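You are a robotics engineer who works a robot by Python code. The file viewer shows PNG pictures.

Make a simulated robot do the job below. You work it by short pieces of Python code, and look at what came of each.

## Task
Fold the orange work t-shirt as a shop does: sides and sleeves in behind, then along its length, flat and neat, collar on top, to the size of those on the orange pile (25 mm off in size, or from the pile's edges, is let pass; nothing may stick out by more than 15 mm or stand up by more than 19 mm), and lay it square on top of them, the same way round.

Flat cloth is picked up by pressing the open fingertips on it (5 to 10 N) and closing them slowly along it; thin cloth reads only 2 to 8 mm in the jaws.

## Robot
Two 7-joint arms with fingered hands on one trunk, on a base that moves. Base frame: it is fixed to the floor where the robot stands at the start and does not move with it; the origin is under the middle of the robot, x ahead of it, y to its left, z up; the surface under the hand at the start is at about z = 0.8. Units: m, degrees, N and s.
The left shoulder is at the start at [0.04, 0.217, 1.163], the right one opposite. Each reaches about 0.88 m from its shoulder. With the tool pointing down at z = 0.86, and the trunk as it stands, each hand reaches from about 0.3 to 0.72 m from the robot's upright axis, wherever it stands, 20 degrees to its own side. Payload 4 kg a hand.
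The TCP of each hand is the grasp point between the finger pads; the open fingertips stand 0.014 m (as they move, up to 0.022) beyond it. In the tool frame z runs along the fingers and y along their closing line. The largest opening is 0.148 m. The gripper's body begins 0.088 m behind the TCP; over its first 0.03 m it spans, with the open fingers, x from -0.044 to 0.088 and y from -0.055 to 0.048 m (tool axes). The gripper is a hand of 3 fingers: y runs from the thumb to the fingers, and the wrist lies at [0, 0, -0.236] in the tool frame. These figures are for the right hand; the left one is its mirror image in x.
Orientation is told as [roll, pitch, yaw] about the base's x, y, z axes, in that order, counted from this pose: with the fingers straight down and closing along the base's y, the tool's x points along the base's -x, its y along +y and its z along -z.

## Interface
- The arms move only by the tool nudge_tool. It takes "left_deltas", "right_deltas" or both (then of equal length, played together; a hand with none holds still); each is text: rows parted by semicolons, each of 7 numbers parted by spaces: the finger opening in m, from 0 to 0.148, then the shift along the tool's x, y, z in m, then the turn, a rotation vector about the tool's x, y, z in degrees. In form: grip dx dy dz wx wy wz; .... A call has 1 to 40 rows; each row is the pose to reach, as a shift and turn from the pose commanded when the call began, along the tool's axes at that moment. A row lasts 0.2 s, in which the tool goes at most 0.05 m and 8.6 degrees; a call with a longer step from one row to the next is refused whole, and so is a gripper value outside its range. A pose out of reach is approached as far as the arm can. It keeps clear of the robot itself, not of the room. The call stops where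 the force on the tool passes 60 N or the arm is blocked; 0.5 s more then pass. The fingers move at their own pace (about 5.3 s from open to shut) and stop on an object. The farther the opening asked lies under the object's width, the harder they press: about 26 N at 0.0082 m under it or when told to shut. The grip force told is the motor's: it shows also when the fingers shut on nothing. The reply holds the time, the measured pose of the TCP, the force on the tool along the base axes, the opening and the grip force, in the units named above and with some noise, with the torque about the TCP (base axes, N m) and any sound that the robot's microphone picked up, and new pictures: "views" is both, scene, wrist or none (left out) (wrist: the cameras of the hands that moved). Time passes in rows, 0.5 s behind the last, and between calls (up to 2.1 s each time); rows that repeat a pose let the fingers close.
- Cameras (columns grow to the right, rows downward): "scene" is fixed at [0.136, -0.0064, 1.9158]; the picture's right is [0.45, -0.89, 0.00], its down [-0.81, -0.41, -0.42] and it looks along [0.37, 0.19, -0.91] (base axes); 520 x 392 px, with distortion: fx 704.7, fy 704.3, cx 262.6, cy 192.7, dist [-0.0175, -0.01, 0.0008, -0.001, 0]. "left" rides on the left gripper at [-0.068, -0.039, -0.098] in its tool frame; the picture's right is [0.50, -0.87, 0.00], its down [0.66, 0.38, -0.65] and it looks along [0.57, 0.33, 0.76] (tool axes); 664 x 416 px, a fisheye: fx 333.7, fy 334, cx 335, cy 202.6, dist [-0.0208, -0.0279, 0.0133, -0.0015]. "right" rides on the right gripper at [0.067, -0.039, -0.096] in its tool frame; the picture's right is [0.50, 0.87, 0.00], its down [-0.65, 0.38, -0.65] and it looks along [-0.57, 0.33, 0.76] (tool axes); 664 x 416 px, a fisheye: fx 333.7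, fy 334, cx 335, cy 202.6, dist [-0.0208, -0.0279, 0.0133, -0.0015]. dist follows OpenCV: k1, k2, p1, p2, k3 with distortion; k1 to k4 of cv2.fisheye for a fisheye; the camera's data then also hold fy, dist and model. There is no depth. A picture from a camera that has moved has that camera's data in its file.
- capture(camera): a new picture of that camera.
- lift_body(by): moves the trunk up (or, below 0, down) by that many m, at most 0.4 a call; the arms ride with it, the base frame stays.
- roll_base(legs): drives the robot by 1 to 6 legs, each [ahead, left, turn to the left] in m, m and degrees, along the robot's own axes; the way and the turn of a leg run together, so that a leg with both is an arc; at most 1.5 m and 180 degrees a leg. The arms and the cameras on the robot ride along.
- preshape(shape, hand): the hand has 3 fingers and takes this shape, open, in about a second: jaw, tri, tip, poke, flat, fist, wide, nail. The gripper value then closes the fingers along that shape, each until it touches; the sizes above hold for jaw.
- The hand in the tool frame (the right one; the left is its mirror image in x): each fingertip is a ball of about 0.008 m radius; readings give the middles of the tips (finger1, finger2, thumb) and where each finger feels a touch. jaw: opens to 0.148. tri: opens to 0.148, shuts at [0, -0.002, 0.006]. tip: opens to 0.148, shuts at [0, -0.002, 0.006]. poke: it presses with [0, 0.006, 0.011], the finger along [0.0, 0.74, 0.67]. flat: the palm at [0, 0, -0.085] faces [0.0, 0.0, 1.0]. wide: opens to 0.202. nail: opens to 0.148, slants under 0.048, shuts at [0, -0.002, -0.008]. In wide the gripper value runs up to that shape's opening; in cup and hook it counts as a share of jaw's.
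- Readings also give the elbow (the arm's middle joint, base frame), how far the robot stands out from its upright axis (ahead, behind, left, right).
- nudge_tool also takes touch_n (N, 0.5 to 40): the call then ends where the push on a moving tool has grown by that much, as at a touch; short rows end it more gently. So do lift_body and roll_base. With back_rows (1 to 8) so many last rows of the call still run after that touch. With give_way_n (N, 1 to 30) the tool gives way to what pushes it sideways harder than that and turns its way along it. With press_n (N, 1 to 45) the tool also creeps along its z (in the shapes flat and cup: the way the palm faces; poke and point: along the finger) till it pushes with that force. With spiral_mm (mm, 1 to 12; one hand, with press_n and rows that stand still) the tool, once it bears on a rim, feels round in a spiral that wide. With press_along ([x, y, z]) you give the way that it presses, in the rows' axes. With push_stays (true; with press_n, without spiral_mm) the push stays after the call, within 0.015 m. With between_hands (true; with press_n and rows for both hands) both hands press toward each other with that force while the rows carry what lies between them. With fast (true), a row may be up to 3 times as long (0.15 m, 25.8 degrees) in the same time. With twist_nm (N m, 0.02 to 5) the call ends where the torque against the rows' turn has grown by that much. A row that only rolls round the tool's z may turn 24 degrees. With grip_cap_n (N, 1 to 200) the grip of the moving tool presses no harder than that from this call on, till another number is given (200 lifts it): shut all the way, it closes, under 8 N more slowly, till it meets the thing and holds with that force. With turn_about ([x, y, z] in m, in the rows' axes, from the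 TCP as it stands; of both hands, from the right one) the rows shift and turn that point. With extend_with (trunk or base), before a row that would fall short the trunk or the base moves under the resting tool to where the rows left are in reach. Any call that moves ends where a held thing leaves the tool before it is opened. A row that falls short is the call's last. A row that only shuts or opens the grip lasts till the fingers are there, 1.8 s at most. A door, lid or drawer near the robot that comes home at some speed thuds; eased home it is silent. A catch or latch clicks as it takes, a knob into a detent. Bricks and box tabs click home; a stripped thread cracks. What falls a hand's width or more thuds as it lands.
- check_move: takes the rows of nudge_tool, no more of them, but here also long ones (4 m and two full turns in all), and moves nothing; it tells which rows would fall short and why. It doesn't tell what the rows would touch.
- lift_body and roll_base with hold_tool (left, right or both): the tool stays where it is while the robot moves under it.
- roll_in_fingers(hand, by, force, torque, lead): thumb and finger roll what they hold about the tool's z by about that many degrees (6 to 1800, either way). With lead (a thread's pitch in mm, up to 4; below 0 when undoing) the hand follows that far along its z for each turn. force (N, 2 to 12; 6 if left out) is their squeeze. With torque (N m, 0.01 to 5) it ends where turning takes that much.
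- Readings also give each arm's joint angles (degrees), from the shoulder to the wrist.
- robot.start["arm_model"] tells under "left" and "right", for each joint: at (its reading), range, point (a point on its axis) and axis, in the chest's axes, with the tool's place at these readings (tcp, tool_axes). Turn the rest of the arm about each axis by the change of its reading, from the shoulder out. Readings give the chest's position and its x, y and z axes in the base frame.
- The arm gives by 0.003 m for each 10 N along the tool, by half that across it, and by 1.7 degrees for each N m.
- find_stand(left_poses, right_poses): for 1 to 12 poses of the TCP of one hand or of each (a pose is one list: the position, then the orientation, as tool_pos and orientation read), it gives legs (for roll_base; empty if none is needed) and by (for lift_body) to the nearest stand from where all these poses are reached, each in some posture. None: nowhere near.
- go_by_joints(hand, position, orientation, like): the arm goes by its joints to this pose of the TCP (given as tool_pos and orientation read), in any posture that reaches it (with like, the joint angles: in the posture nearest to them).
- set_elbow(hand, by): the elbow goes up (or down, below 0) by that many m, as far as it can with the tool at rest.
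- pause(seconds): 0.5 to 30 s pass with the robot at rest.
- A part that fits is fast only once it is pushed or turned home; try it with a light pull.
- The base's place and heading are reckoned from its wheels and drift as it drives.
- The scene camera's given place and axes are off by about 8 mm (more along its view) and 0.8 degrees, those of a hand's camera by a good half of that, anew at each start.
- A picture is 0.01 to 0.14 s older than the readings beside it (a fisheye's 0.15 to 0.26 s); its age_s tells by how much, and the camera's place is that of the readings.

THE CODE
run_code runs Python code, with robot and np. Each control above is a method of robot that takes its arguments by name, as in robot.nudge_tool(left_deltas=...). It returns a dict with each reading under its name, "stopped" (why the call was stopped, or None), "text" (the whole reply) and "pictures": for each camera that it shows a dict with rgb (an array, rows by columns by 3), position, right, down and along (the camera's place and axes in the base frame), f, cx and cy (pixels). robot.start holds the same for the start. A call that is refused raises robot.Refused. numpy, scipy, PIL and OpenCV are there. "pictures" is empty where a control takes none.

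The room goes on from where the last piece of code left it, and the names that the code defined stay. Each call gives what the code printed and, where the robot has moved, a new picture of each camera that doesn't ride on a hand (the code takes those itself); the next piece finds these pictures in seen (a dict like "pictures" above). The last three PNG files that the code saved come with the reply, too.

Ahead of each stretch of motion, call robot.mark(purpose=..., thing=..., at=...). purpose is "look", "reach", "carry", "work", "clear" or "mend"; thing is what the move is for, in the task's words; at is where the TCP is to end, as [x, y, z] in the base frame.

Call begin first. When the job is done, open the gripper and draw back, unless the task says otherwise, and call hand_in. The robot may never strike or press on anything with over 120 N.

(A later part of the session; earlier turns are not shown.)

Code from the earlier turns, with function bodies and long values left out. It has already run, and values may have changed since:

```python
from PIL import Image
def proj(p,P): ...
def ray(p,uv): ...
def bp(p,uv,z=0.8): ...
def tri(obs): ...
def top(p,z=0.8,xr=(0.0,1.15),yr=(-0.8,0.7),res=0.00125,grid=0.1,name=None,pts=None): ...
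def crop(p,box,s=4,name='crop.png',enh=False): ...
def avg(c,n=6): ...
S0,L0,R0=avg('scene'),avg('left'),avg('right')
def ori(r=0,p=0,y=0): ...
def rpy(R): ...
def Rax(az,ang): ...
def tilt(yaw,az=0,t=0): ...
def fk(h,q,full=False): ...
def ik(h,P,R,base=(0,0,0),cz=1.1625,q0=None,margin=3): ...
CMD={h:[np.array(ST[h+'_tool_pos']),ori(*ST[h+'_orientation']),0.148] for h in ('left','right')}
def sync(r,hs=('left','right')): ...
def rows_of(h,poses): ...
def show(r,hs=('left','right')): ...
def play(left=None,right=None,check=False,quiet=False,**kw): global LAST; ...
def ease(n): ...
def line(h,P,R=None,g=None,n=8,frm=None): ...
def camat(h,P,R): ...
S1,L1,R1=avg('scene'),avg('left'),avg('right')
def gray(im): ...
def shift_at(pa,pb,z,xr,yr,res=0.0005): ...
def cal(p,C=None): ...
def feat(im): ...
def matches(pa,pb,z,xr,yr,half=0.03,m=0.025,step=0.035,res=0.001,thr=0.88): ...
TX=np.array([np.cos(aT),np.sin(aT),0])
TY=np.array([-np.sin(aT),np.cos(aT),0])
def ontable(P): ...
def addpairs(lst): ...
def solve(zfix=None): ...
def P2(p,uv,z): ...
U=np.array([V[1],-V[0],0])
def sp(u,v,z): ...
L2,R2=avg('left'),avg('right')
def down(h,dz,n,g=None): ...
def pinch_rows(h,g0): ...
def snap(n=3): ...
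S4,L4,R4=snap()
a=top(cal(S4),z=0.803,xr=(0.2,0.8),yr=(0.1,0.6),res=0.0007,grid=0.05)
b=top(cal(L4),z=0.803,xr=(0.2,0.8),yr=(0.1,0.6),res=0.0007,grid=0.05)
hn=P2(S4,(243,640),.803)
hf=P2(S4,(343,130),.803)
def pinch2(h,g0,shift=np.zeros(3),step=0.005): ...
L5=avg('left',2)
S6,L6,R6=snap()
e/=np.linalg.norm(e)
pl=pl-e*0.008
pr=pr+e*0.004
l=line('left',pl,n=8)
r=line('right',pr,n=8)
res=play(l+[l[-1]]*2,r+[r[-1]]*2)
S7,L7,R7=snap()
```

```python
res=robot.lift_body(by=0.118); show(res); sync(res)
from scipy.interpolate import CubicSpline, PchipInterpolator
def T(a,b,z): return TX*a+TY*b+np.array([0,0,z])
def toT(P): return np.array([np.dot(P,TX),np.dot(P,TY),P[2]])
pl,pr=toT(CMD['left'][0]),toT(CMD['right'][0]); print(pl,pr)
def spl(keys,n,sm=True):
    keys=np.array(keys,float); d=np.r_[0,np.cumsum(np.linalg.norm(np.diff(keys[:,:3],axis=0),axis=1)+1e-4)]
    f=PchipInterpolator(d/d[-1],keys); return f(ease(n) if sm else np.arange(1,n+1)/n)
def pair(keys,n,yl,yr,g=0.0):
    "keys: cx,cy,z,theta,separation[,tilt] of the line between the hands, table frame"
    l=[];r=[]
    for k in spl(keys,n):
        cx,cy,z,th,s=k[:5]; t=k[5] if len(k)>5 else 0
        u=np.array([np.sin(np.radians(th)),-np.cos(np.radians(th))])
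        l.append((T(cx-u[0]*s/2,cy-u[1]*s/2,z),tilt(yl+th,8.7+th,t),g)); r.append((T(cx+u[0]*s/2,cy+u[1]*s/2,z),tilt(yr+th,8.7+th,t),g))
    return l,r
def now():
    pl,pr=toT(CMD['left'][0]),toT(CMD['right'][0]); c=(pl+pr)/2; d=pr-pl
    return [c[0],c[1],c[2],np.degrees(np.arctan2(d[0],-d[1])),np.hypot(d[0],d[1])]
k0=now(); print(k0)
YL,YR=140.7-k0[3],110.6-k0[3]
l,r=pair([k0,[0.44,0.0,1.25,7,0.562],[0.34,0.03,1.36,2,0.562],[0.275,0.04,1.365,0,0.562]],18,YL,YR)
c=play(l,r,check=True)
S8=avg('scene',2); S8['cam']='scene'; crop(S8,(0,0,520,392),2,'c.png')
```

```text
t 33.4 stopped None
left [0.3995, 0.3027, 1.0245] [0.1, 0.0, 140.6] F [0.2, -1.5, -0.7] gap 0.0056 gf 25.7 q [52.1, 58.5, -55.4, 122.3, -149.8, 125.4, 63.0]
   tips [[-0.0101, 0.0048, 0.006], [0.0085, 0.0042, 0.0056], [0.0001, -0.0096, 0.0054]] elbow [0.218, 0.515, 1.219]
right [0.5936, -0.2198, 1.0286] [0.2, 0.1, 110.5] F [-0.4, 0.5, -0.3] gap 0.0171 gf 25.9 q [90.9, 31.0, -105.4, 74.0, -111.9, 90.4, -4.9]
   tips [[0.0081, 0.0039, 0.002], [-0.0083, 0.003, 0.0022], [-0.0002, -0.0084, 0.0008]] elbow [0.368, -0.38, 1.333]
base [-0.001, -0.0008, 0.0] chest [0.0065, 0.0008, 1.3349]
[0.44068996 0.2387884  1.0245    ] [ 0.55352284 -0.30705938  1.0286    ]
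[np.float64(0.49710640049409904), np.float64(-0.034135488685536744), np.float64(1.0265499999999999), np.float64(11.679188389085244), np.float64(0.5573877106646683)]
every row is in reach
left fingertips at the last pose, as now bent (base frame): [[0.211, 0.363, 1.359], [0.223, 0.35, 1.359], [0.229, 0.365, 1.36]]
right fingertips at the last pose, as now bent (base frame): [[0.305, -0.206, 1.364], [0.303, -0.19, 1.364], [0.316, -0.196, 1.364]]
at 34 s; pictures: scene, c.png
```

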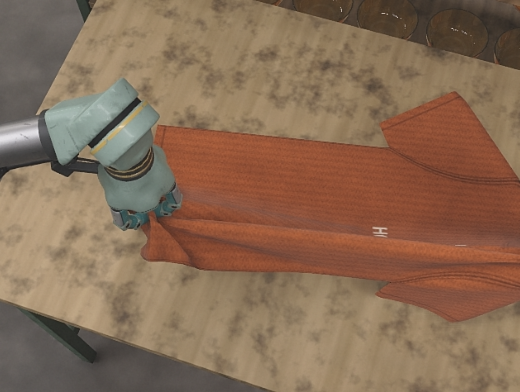

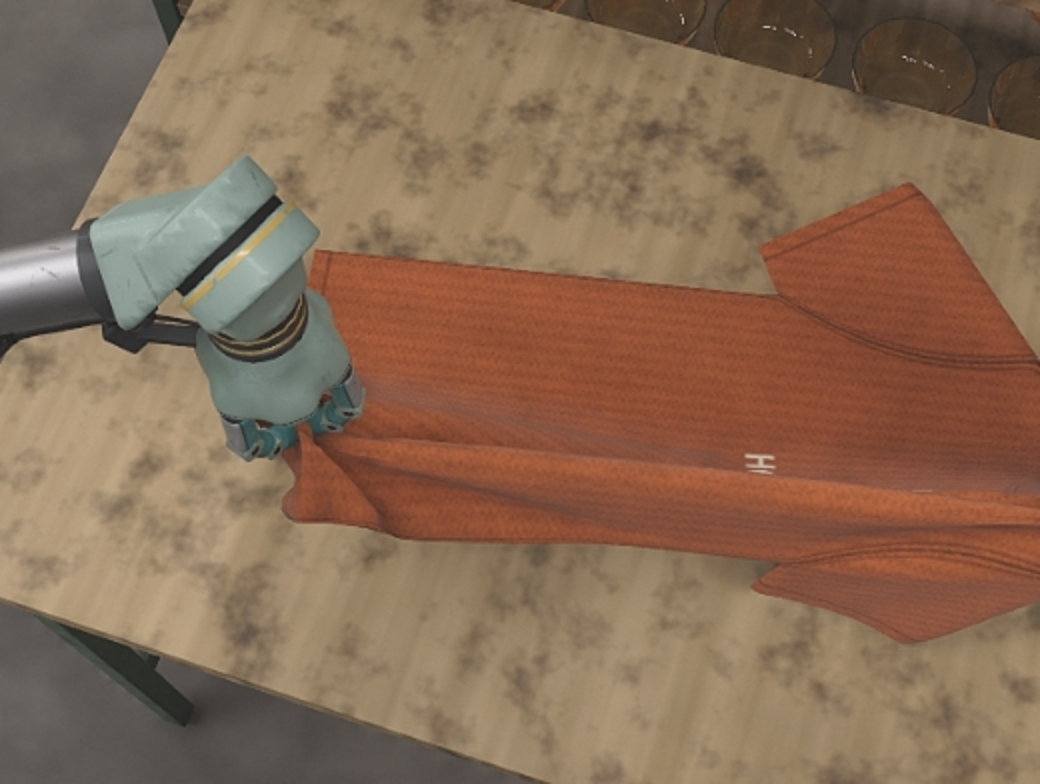

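```python
l,r=pair([k0,[0.44,0.0,1.25,7,0.561],[0.34,0.03,1.36,2,0.561],[0.275,0.04,1.365,0,0.561]],20,YL,YR)
robot.mark(purpose='work',thing='orange work t-shirt',at=[float(v) for v in r[-1][0]])
res=play(l,r)
S9,L9,R9=snap(2)
crop(R9,(0,0,664,416),2,'a.png'); crop(L9,(0,0,664,416),2,'b.png'); crop(S9,(0,0,520,392),2,'c.png')
```

```text
t 38.3 stopped None
left [0.2212, 0.3581, 1.3651] [-0.3, 0.0, 129.0] F [0.6, -1.9, -1.1] gap 0.0056 gf 26.1 q [155.9, 73.8, -101.1, 127.0, -115.6, 164.6, 28.4]
   tips [[-0.0085, 0.0047, 0.0049], [0.0085, 0.0042, 0.0056], [0.0001, -0.0096, 0.0054]] elbow [0.098, 0.559, 1.451]
right [0.307, -0.196, 1.3657] [-0.2, 0.1, 99.2] F [-0.1, 0.7, -0.9] gap 0.0171 gf 26.1 q [134.2, 45.9, -88.1, 121.2, -90.7, 126.5, 26.4]
   tips [[0.0076, 0.0031, 0.002], [-0.0083, 0.003, 0.0022], [-0.0002, -0.0084, 0.0008]] elbow [0.237, -0.458, 1.528]
base [-0.001, -0.0008, 0.0] chest [0.003, 0.0009, 1.3338]
   left joints allow a turn about the tool's z of [200.0, -140.0]
   right joints allow a turn about the tool's z of [140.0, -190.0]
at 39 s; pictures: scene, a.png, b.png, c.png
```

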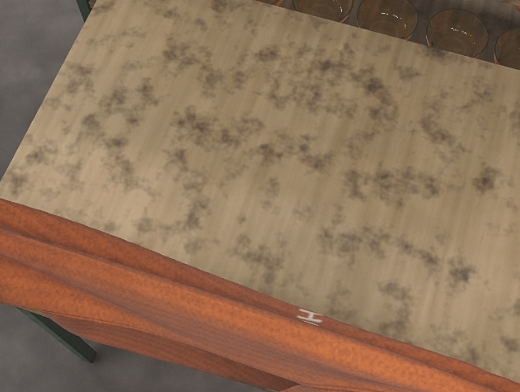

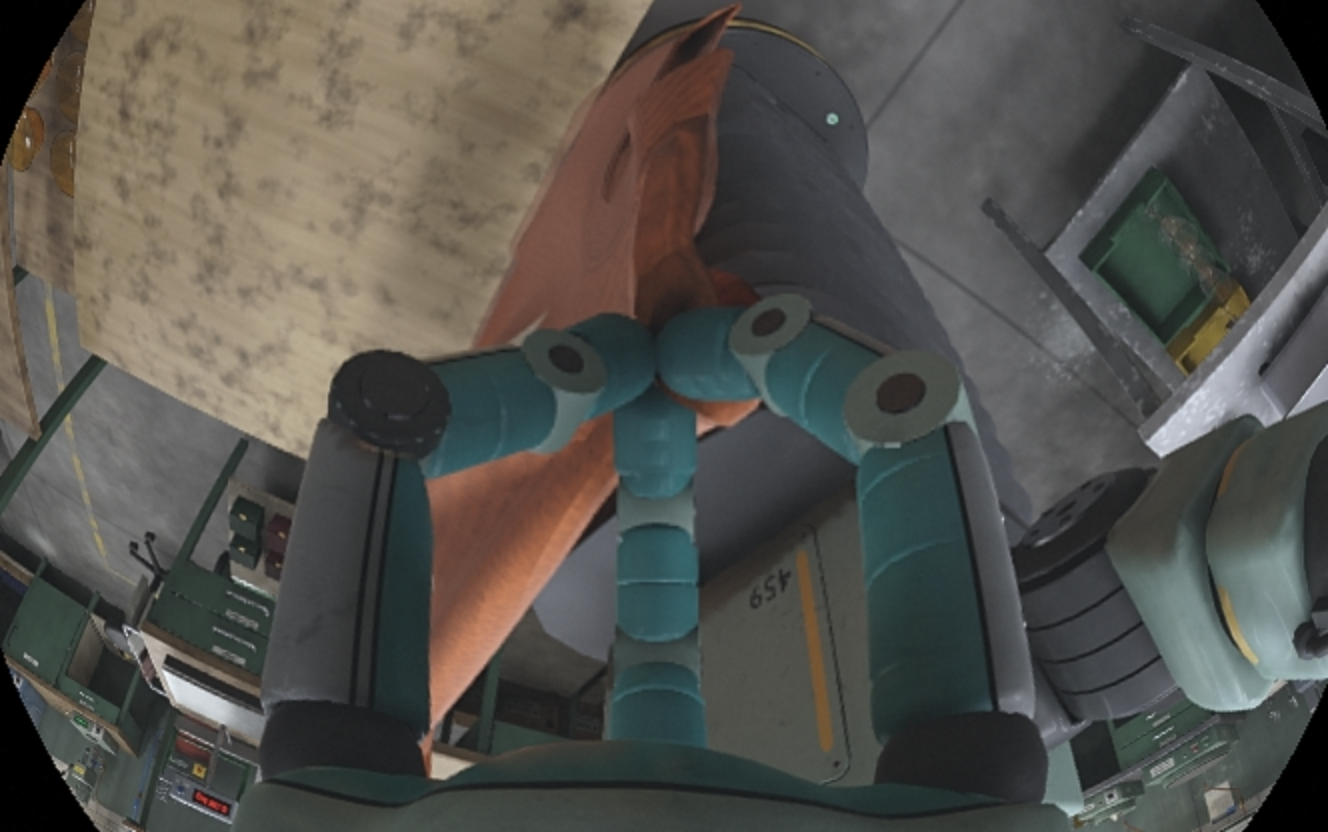

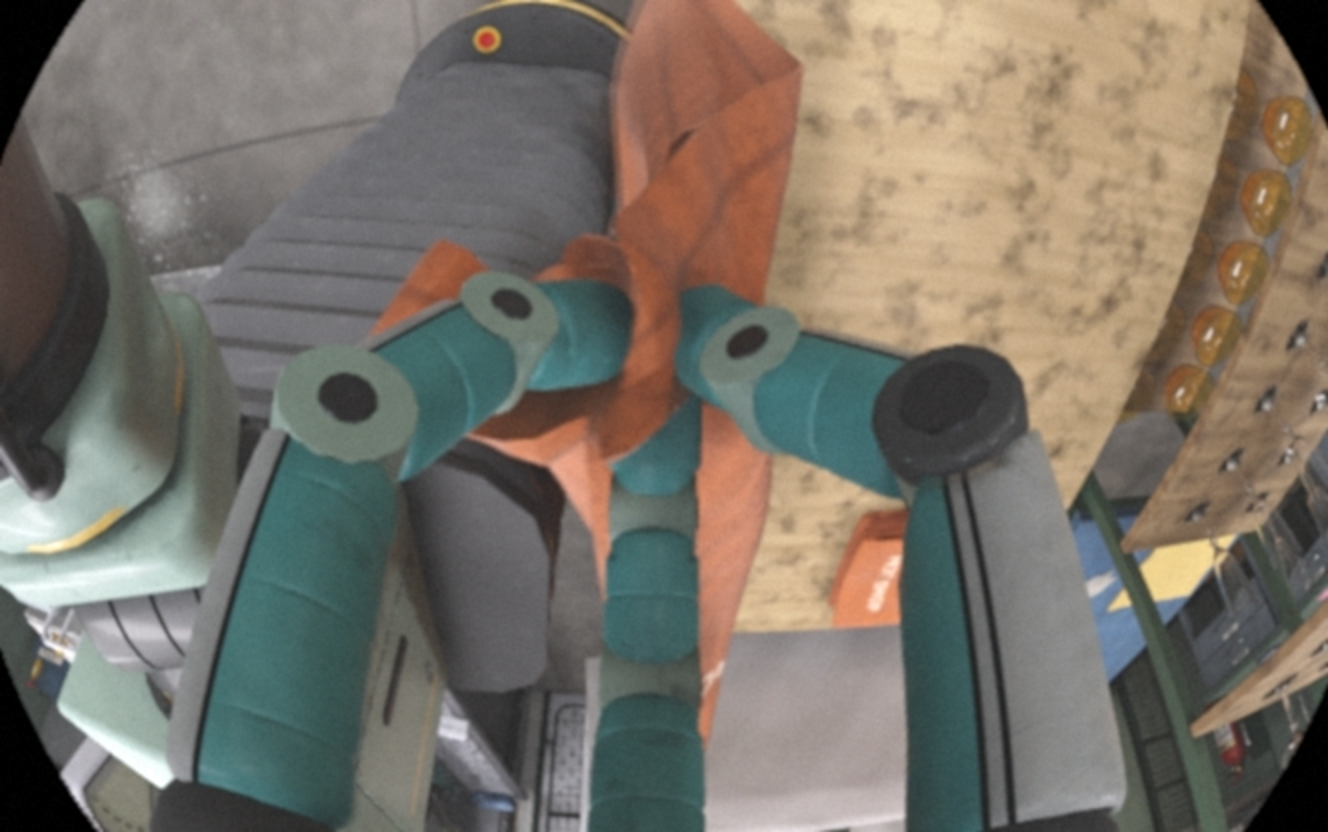

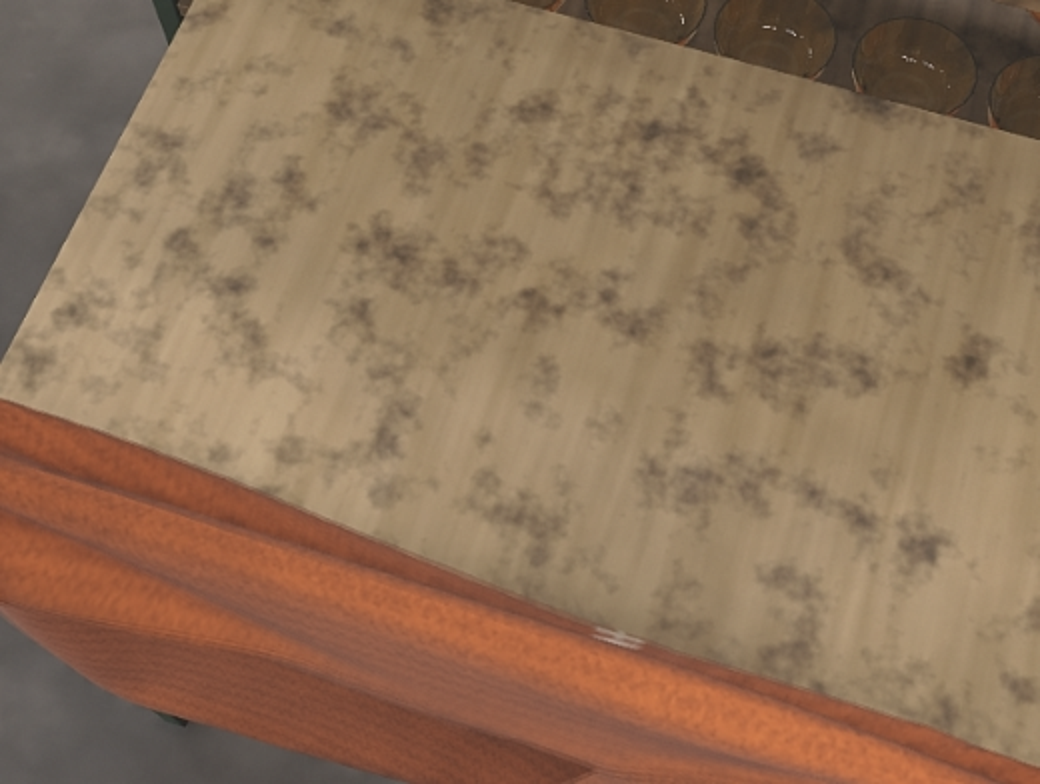

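```python
def supp(p,uvs):
    for uv in uvs:
        q=cal(p); d=ray(q,np.array(uv)/2)[0]; o=q['position']; t=-(o[:2]@d[:2])/(d[:2]@d[:2]); P=o+t*d
        print(uv,P.round(3),'r',np.hypot(*P[:2]).round(3),'az',np.degrees(np.arctan2(P[1],P[0])).round(0))
supp(L9,[(610,100),(614,200),(548,560),(545,670),(395,110),(300,200),(215,275)])
print(); supp(R9,[(868,200),(930,310),(1000,440),(535,605),(560,545)])
crop(L9,(150,0,420,400),3,'a.png',True)
for hd,bx,by in [(15,0.05,-0.04),(11,0.06,-0.04),(15,0.06,-0.08)]:
    B=T(bx,by,0); b=(B[0],B[1],8.7+hd)
    l,r=pair([[0.6,0.05,0.9,11,0.56],[0.738,0.06,0.83,11,0.56]],2,YL,YR)
    print(hd,bx,by,ik('left',l[-1][0],l[-1][1],b,1.16),ik('right',r[-1][0],r[-1][1],b,1.16))
```

```text
(610, 100) [ 0.142 -0.023 -0.181] r 0.144 az -9.0
(614, 200) [ 0.197 -0.007  0.47 ] r 0.198 az -2.0
(548, 560) [ 0.188 -0.011  1.148] r 0.188 az -3.0
(545, 670) [ 0.196 -0.008  1.247] r 0.196 az -2.0
(395, 110) [-0.126  0.153  0.581] r 0.198 az 129.0
(300, 200) [-0.124  0.148  0.876] r 0.193 az 130.0
(215, 275) [-0.127  0.158  1.041] r 0.203 az 129.0

(868, 200) [-0.041 -0.172  0.68 ] r 0.177 az -103.0
(930, 310) [-0.041 -0.169  0.943] r 0.174 az -104.0
(1000, 440) [-0.041 -0.172  1.13 ] r 0.176 az -103.0
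(535, 605) [0.192 0.09  1.231] r 0.212 az 25.0
(560, 545) [0.179 0.09  1.172] r 0.201 az 27.0
15 0.05 -0.04 (array([  82.,    3.,  -93.,   11., -117.,   94.,    6.]), np.float64(19.4), np.float64(2.9)) (array([  82.,   17., -104.,   11., -104.,   95.,  -32.]), np.float64(5.1), np.float64(0.8))
11 0.06 -0.04 (array([  81.,    8.,  -90.,   11., -120.,   97.,    4.]), np.float64(4.0), np.float64(0.6)) (array([  83.,   13., -109.,   11.,  -99.,   94.,  -31.]), np.float64(7.8), np.float64(1.2))
15 0.06 -0.08 (array([  82.,    7.,  -95.,   11., -114.,   94.,    3.]), np.float64(19.9), np.float64(2.9)) (array([  82.,   14., -101.,   11., -108.,   96.,  -28.]), np.float64(0.6), np.float64(0.1))
at 39 s; pictures: a.png
```

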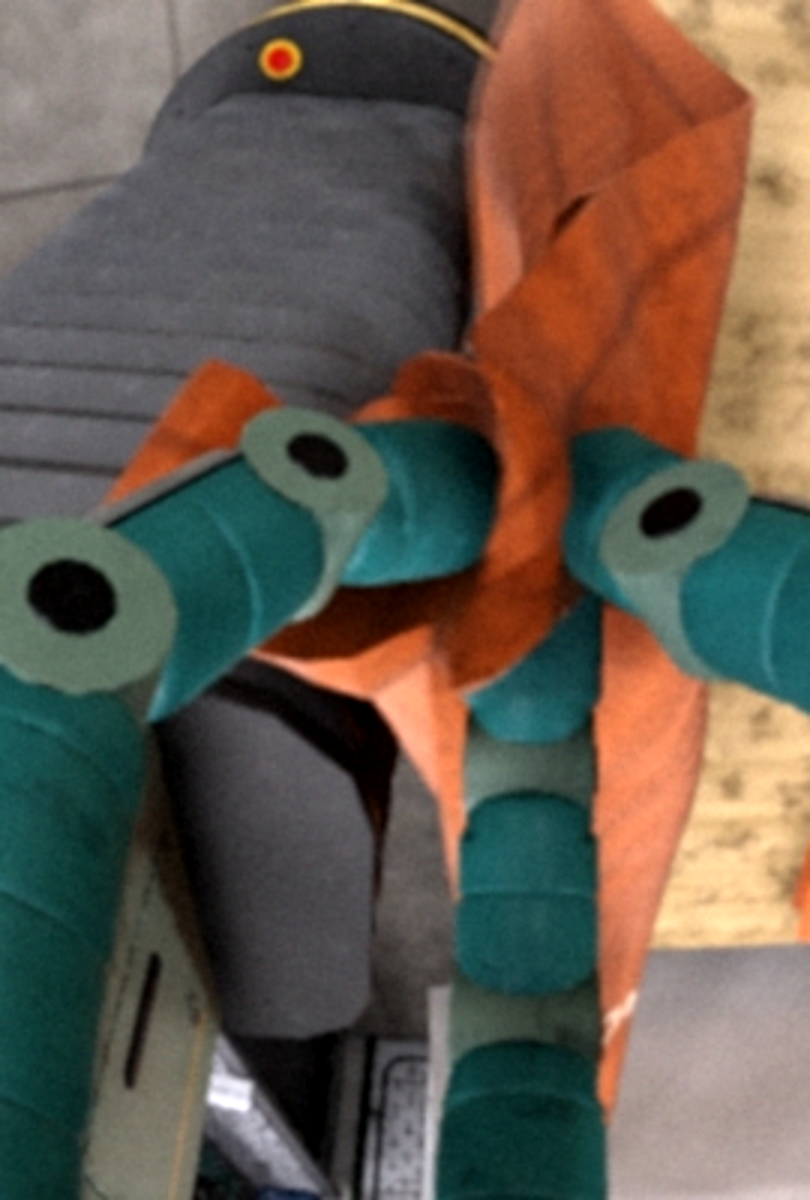

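```python
robot.mark(purpose='work',thing='orange work t-shirt',at=[float(v) for v in T(0.625,-0.195,0.96)])
res=robot.lift_body(by=-0.22); show(res); sync(res)
k0=now(); print(k0)
l,r=pair([k0,[0.36,0.045,1.115,3,0.561],[0.47,0.06,1.04,7.5,0.561],[0.572,0.08,0.96,11,0.561]],14,YL,YR)
c=play(l,r,check=True)
if 'every row is in reach' in c['text']: res=play(l,r)
S10,L10,R10=snap(2)
crop(R10,(0,0,664,416),2,'a.png'); crop(L10,(0,0,664,416),2,'b.png'); crop(S10,(0,0,520,392),2,'c.png')
```

```text
t 42.3 stopped None
left [0.2215, 0.3578, 1.1461] [-0.3, 0.0, 129.0] F [0.3, -0.9, -0.7] gap 0.0056 gf 26.0 q [156.8, 73.6, -102.1, 126.8, -115.0, 164.0, 28.7]
   tips [[-0.0085, 0.0047, 0.0049], [0.0085, 0.0042, 0.0056], [0.0001, -0.0096, 0.0054]] elbow [0.097, 0.559, 1.233]
right [0.3074, -0.1969, 1.1468] [-0.1, 0.1, 99.2] F [-0.6, 0.4, -0.5] gap 0.0171 gf 25.8 q [135.0, 45.9, -89.1, 121.0, -90.2, 126.1, 26.0]
   tips [[0.0076, 0.0031, 0.002], [-0.0083, 0.003, 0.0022], [-0.0002, -0.0084, 0.0008]] elbow [0.235, -0.458, 1.31]
base [-0.001, -0.0008, 0.0] chest [0.0031, 0.0007, 1.114]
[np.float64(0.27357614135544517), np.float64(0.03952340927938147), np.float64(1.14645), np.float64(0.10281466935189644), np.float64(0.5613117672025058)]
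every row is in reach
left fingertips at the last pose, as now bent (base frame): [[0.448, 0.432, 0.954], [0.462, 0.422, 0.953], [0.465, 0.438, 0.954]]
right fingertips at the last pose, as now bent (base frame): [[0.648, -0.108, 0.958], [0.643, -0.093, 0.958], [0.657, -0.097, 0.958]]
t 46.1 stopped None
left [0.4581, 0.43, 0.959] [-0.1, -0.2, 139.9] F [0.5, -1.4, -0.5] gap 0.0056 gf 25.6 q [111.1, 67.2, -103.3, 98.2, -120.6, 116.8, 41.3]
   tips [[-0.0102, 0.0049, 0.0062], [0.0085, 0.0042, 0.0056], [0.0001, -0.0096, 0.0054]] elbow [0.2, 0.542, 1.169]
right [0.6486, -0.0995, 0.9604] [0.1, -0.2, 109.6] F [-0.9, 1.0, -0.4] gap 0.0171 gf 25.4 q [103.5, 7.3, -107.1, 43.6, -104.4, 108.4, -20.2]
   tips [[0.0076, 0.0031, 0.002], [-0.0083, 0.003, 0.0022], [-0.0002, -0.0084, 0.0008]] elbow [0.398, -0.235, 1.192]
base [-0.001, -0.0008, 0.0] chest [0.0052, 0.0017, 1.114]
   left joints allow a turn about the tool's z of [220.0, -160.0]
   right joints allow a turn about the tool's z of [200.0, -150.0]
at 47 s; pictures: scene, a.png, b.png, c.png
```

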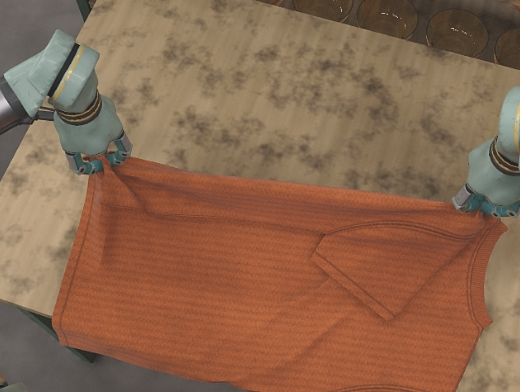

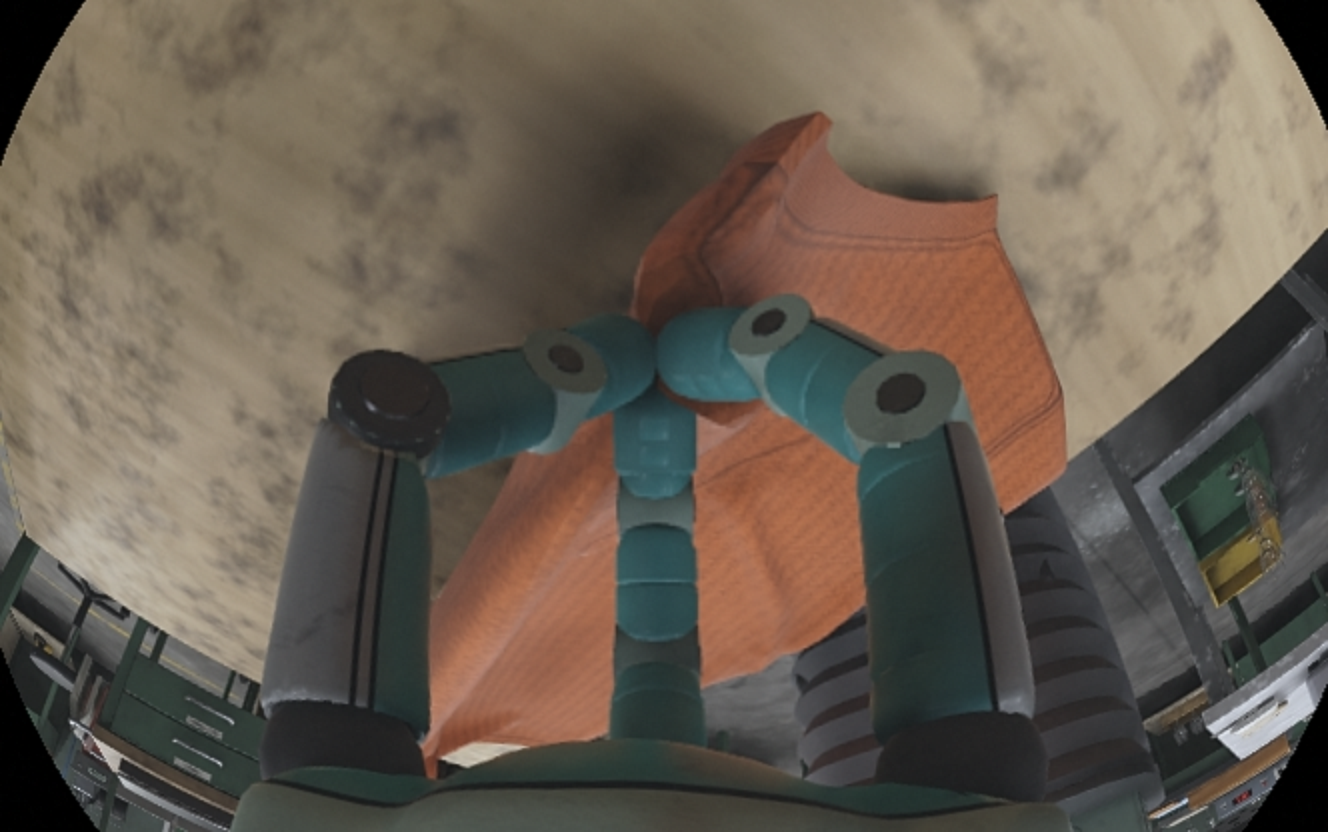

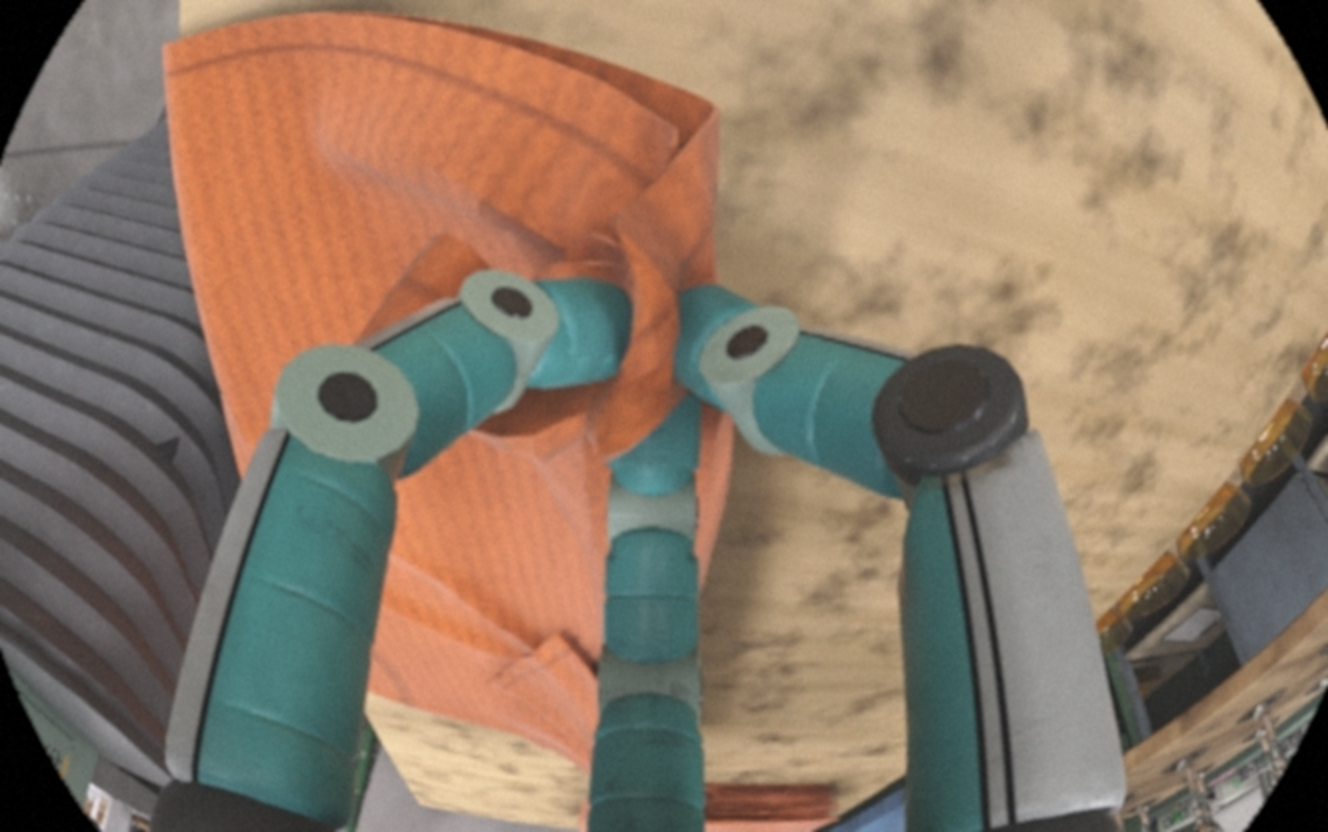

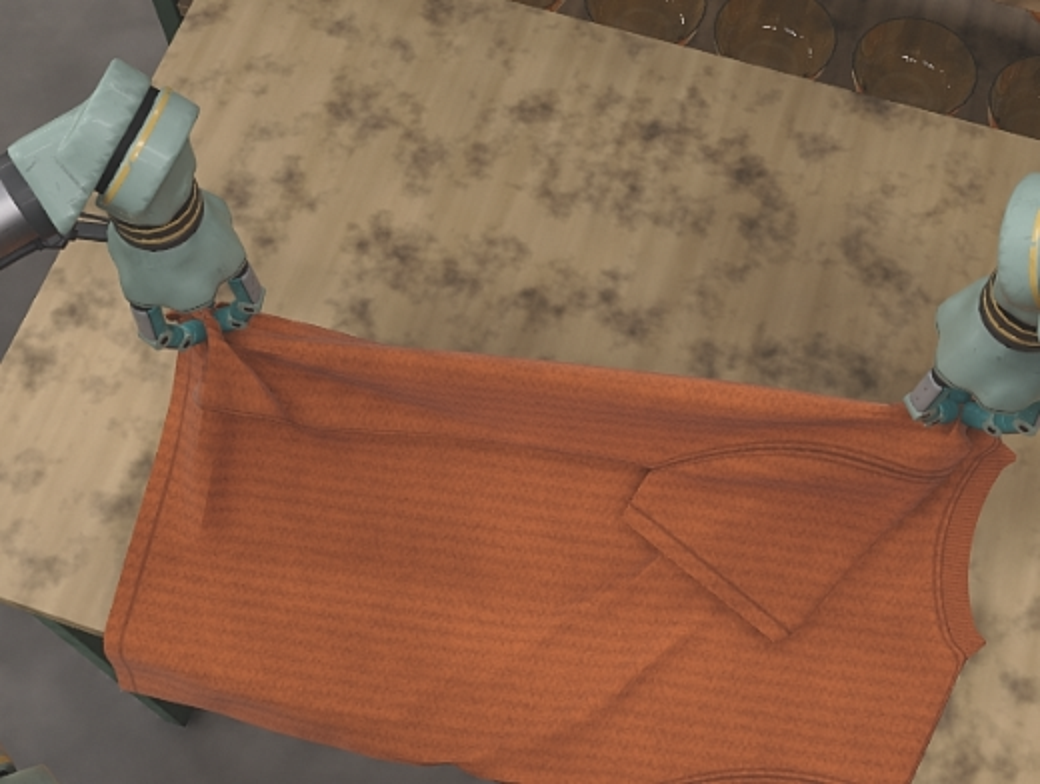

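```python
robot.mark(purpose='work',thing='orange work t-shirt',at=[float(v) for v in CMD['right'][0]])
res=robot.roll_base(legs=[[0.080,-0.043,8.7]],hold_tool='both'); show(res); sync(res)
print(toT([*res['robot x, y, heading'][:2],0]))
S11,L11,R11=snap(2)
print({k:v for k,v in S11.items() if k in('position','along')})
crop(R11,(0,0,664,416),2,'a.png'); crop(S11,(0,0,520,392),2,'c.png')
```

```text
t 49.7 stopped None
left [0.4576, 0.4326, 0.9592] [0.3, -0.1, 140.5] F [0.5, -1.1, -0.7] gap 0.0056 gf 25.6 q [111.3, 67.6, -102.6, 104.2, -119.5, 116.7, 38.7]
   tips [[-0.0102, 0.0049, 0.0062], [0.0085, 0.0042, 0.0056], [0.0001, -0.0096, 0.0054]] elbow [0.194, 0.5319, 1.169]
right [0.6481, -0.0964, 0.9596] [-0.2, 0.1, 109.9] F [-0.3, 0.6, -0.6] gap 0.0171 gf 25.9 q [107.2, 28.0, -103.0, 86.1, -107.6, 104.1, 12.2]
   tips [[0.0076, 0.0031, 0.002], [-0.0083, 0.003, 0.0022], [-0.0002, -0.0084, 0.0008]] elbow [0.497, -0.337, 1.208]
base [0.0837, -0.0366, 8.6] chest [0.0875, -0.0333, 1.114]
[ 0.07720079 -0.04883941  0.        ]
{'position': array([ 0.136 , -0.0064,  1.9158]), 'along': array([ 0.3733,  0.1907, -0.9079])}
at 50 s; pictures: scene, a.png, c.png
```

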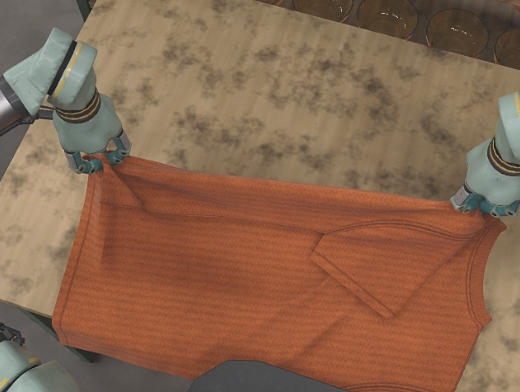

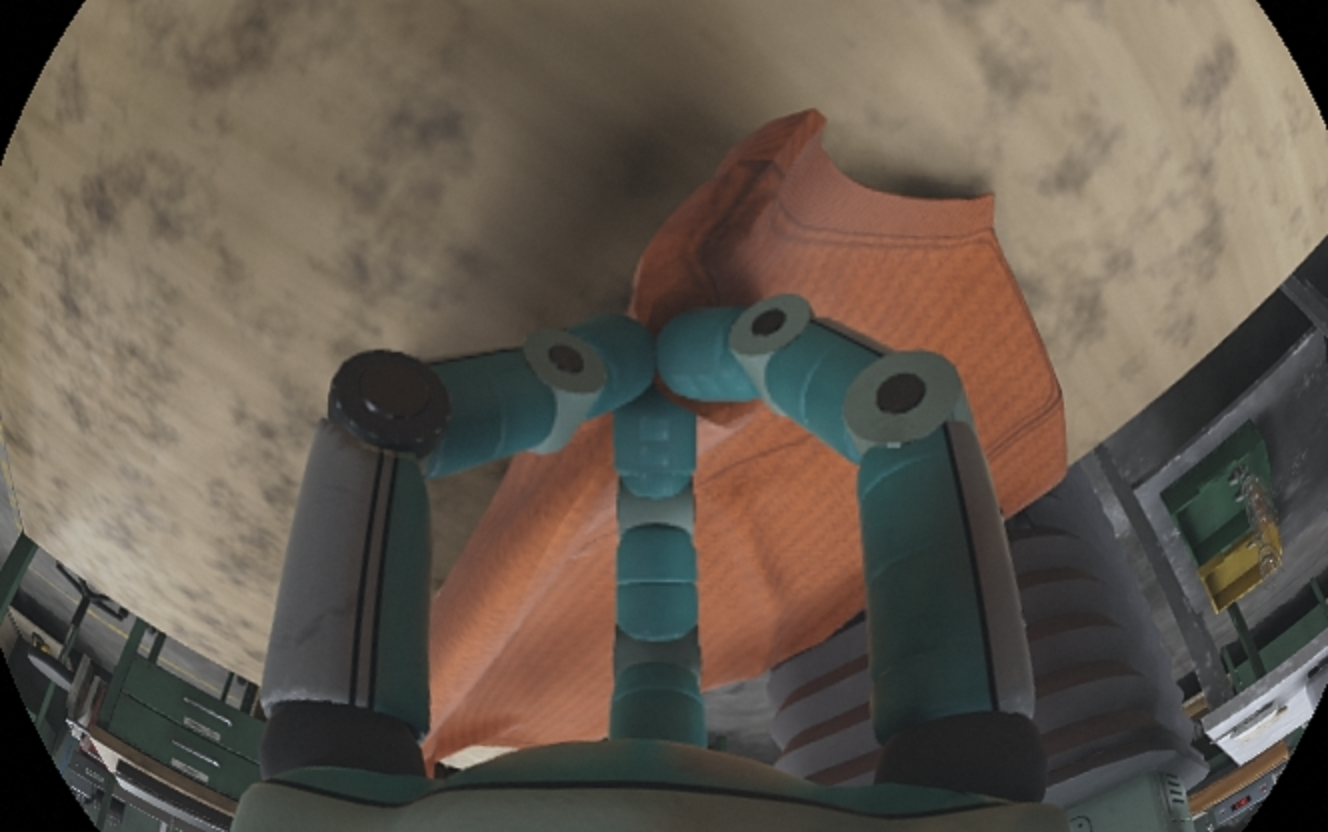

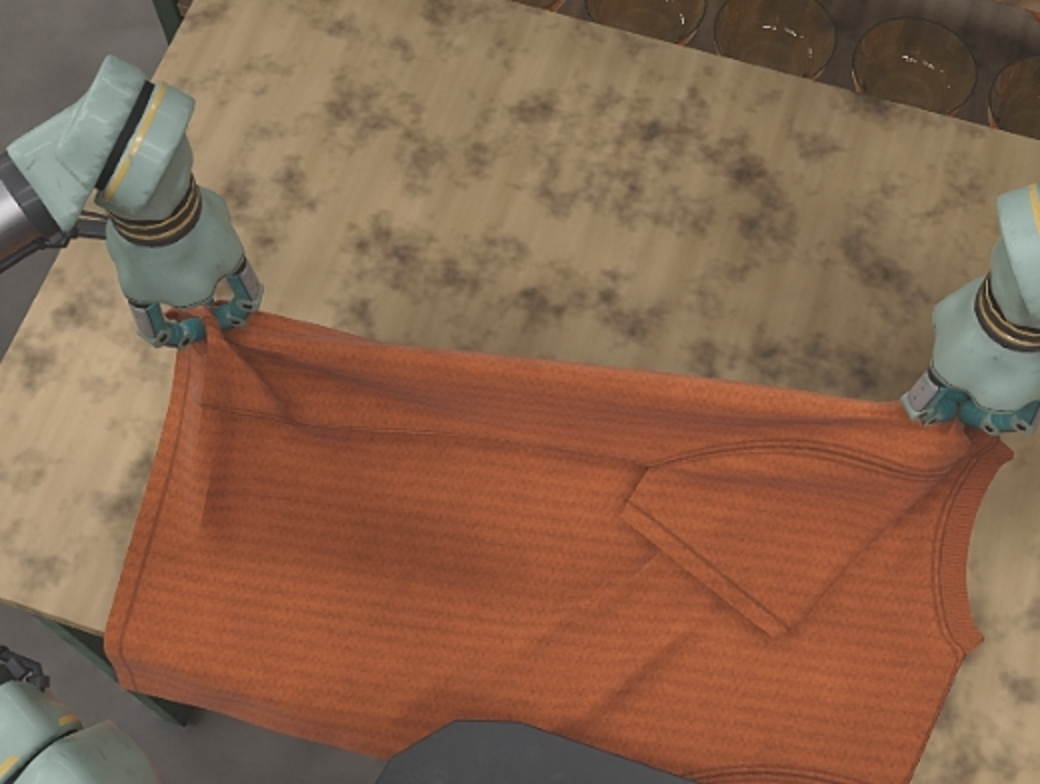

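```python
k0=now(); print(k0)
l,_=pair([k0+[0],[0.65,0.092,0.895,11,0.561,0],[0.742,0.108,0.842,11,0.561,0]],10,YL,YR)
_,r=pair([k0+[0],[0.65,0.092,0.895,11,0.561,3],[0.742,0.108,0.842,11,0.561,11]],10,YL,YR)
c=play(l,r,check=True)
robot.mark(purpose='work',thing='orange work t-shirt',at=[float(v) for v in r[-1][0]])
if 'every row is in reach' in c['text']: 
    res=play(l,r)
    S12,L12,R12=snap(2)
    crop(R12,(0,0,664,416),2,'a.png'); crop(L12,(0,0,664,416),2,'b.png'); crop(S12,(0,0,520,392),2,'c.png')
```

```text
[np.float64(0.5719157892057383), np.float64(0.08254127789886455), np.float64(0.9594), np.float64(11.104629135339604), np.float64(0.5622555024186068)]
every row is in reach
left fingertips at the last pose, as now bent (base frame): [[0.612, 0.486, 0.836], [0.626, 0.475, 0.836], [0.629, 0.491, 0.837]]
right fingertips at the last pose, as now bent (base frame): [[0.812, -0.053, 0.84], [0.807, -0.038, 0.84], [0.821, -0.042, 0.842]]
t 52.6 stopped None
left [0.6226, 0.4836, 0.8417] [0.0, 0.1, 139.9] F [-0.2, -1.1, -0.6] gap 0.0056 gf 26.4 q [91.1, 42.4, -101.0, 51.6, -113.2, 98.7, 19.6]
   tips [[-0.0102, 0.0049, 0.0062], [0.0085, 0.0042, 0.0056], [0.0001, -0.0096, 0.0054]] elbow [0.341, 0.451, 1.115]
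right [0.814, -0.0437, 0.842] [-11.0, 0.2, 110.0] F [-0.4, -0.7, -0.3] gap 0.0171 gf 26.2 q [89.2, 4.3, -101.9, 28.5, -107.7, 86.3, -11.9]
   tips [[0.0076, 0.0031, 0.002], [-0.0083, 0.003, 0.0022], [-0.0002, -0.0084, 0.0008]] elbow [0.517, -0.185, 1.103]
base [0.0836, -0.0366, 8.6] chest [0.0883, -0.0327, 1.114]
   left joints allow a turn about the tool's z of [190.0, -160.0]
   right joints allow a turn about the tool's z of [190.0, -160.0]
at 53 s; pictures: scene, a.png, b.png, c.png
```

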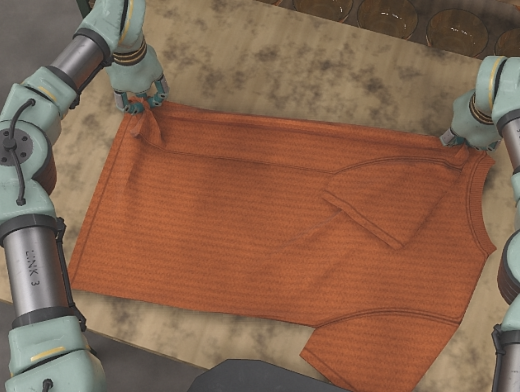

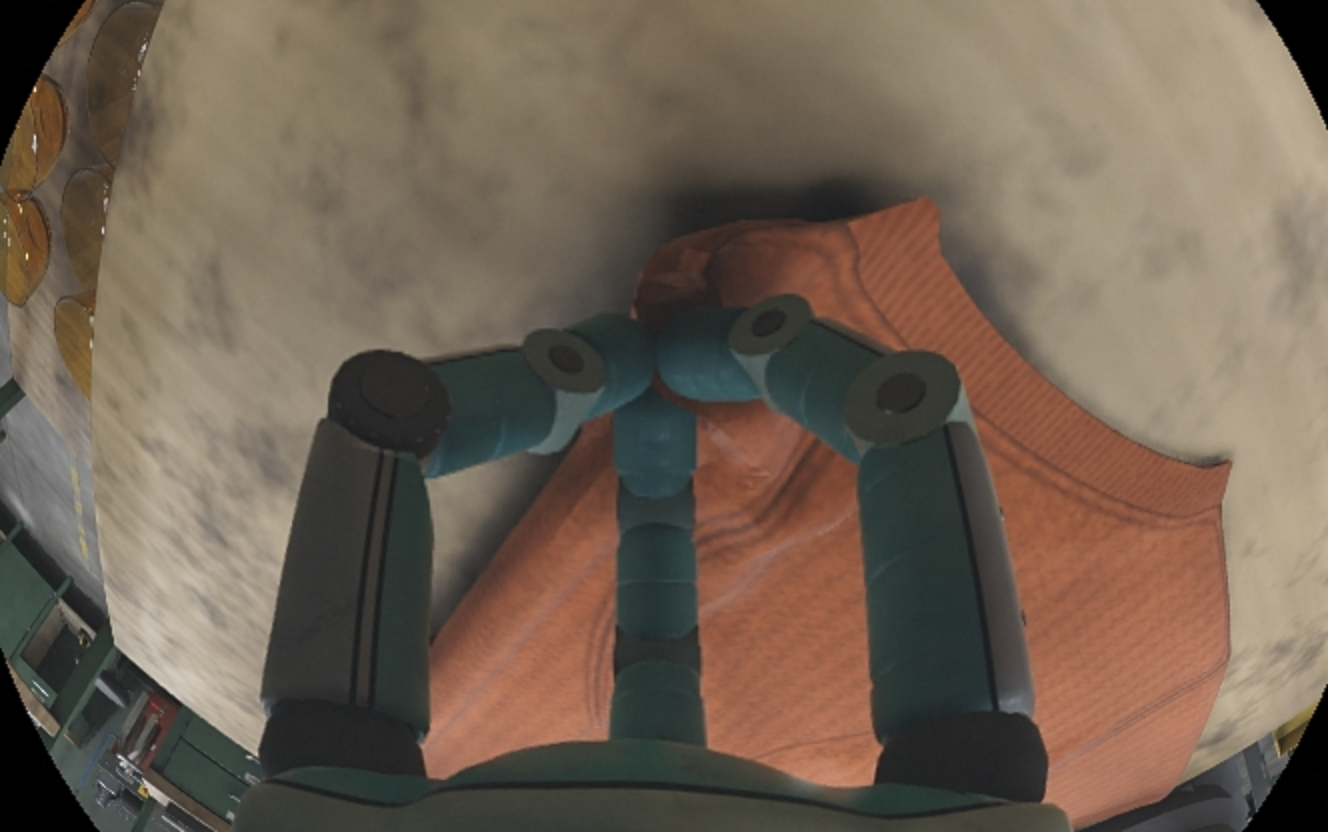

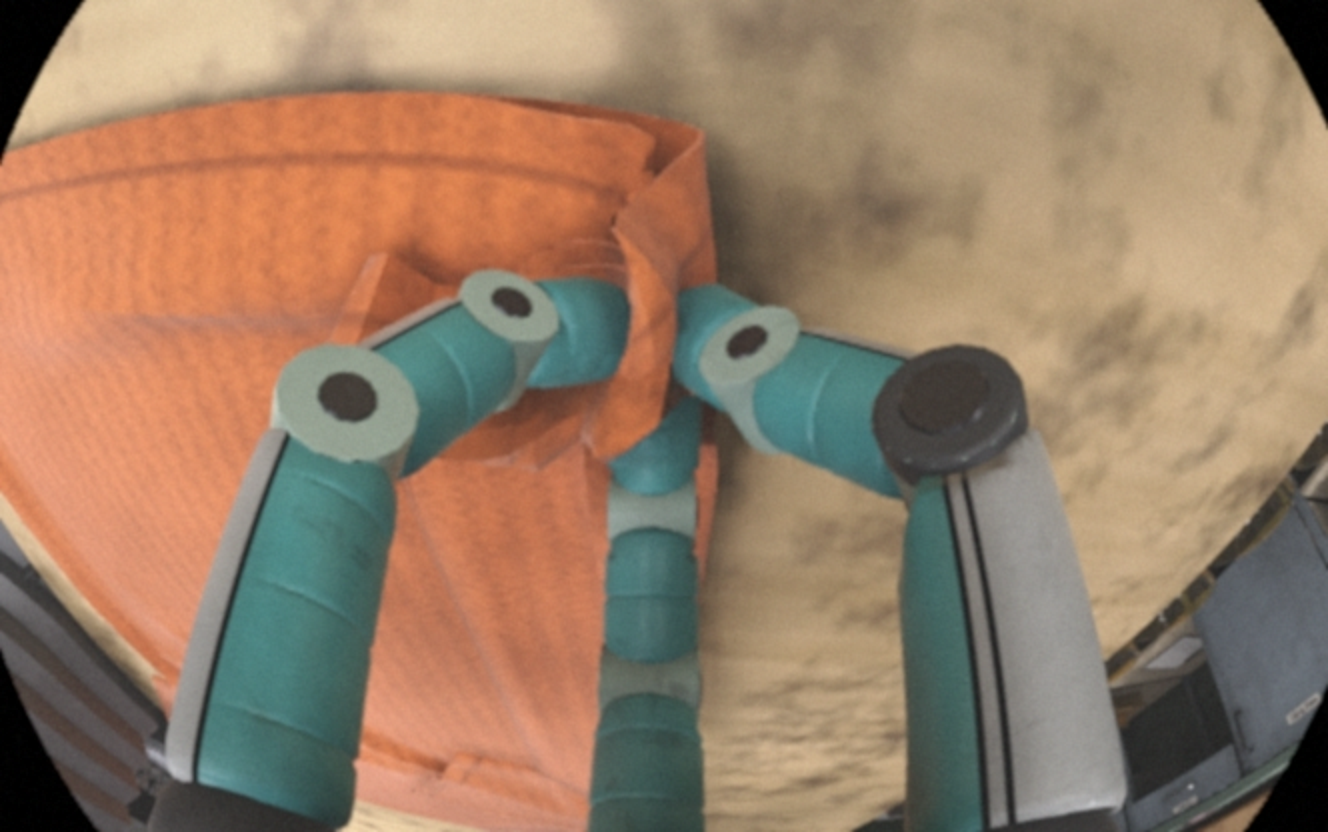

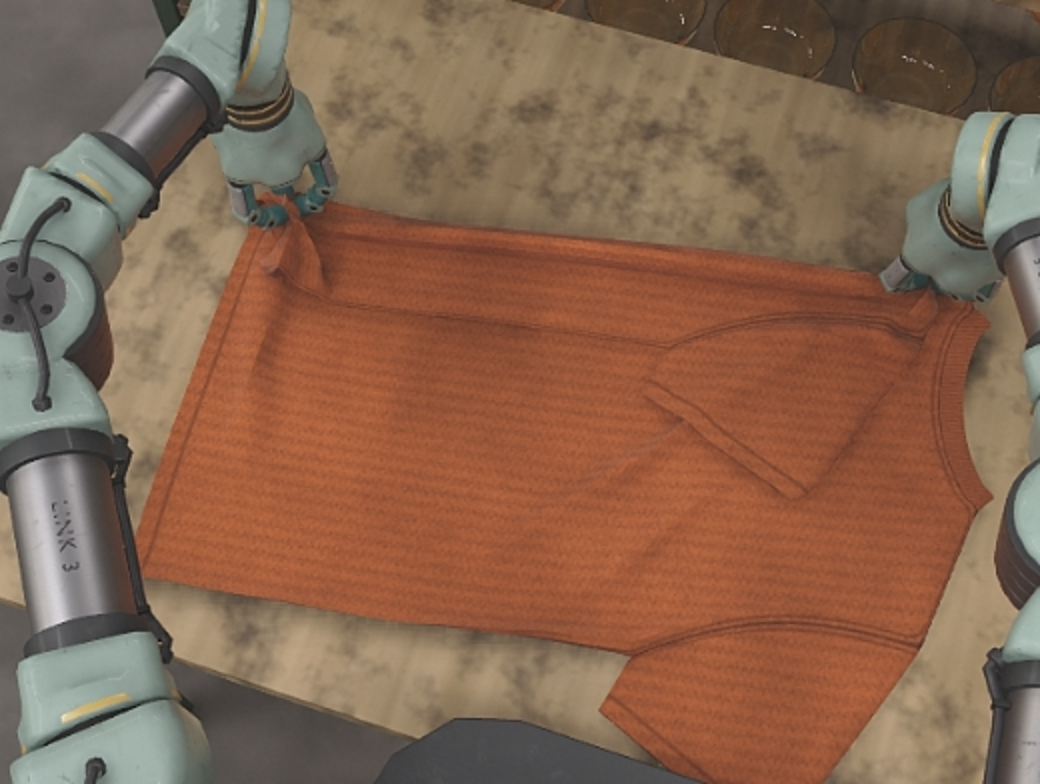

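```python
robot.mark(purpose='clear',thing='orange work t-shirt',at=[0.77,-0.09,0.93])
Vn=T(np.cos(np.radians(11)),np.sin(np.radians(11)),0); Un=T(np.sin(np.radians(11)),-np.cos(np.radians(11)),0)
def release(h,dz,fw,g=0.07,up=0.10,back=np.zeros(3),Rend=None):
    P,R,_=CMD[h]; out=[]
    for s in (0.4,0.8,1): out.append((P+fw*s+np.array([0,0,-dz*s]),R,0.0))
    P1=out[-1][0]
    for gg in (0.012,0.018,0.024,0.03,0.036): out.append((P1,R,gg))
    for i in range(3): out.append((P1+np.array([0,0,0.006*(i+1)**1.5]),R,0.042+0.006*i))
    out+=line(h,P1+back+np.array([0,0,up]),Rend,g,6,frm=out[-1])
    return out
l=release('left',0.017,Vn*0.008,0.075,0.11,-Vn*0.05-Un*0.04)
r=release('right',0.016,Vn*0.008,0.075,0.11,-Vn*0.06+Un*0.05,ori(0,0,110))
c=play(l,r,check=True)
if 'every row is in reach' in c['text']: 
    res=play(l,r)
    S13,L13,R13=snap(3)
    crop(R13,(0,0,664,416),2,'a.png'); crop(L13,(0,0,664,416),2,'b.png'); crop(S13,(0,0,520,392),2,'c.png')
```

```text
right hand would fall short: row 3, 6, 7, 8, 9 (row 3: the arm is stretched; short by 0.004 m and 0.0 degrees; another posture of the arm reaches the last pose; with extend_with the robot looks for a place from which the rows are in reach)
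left fingertips at the last pose, as now bent (base frame): [[0.558, 0.509, 0.929], [0.573, 0.498, 0.929], [0.576, 0.514, 0.93]]
right fingertips at the last pose, as now bent (base frame): [[0.78, -0.118, 0.934], [0.774, -0.103, 0.934], [0.788, -0.107, 0.935]]
at 53 s; pictures: scene
```

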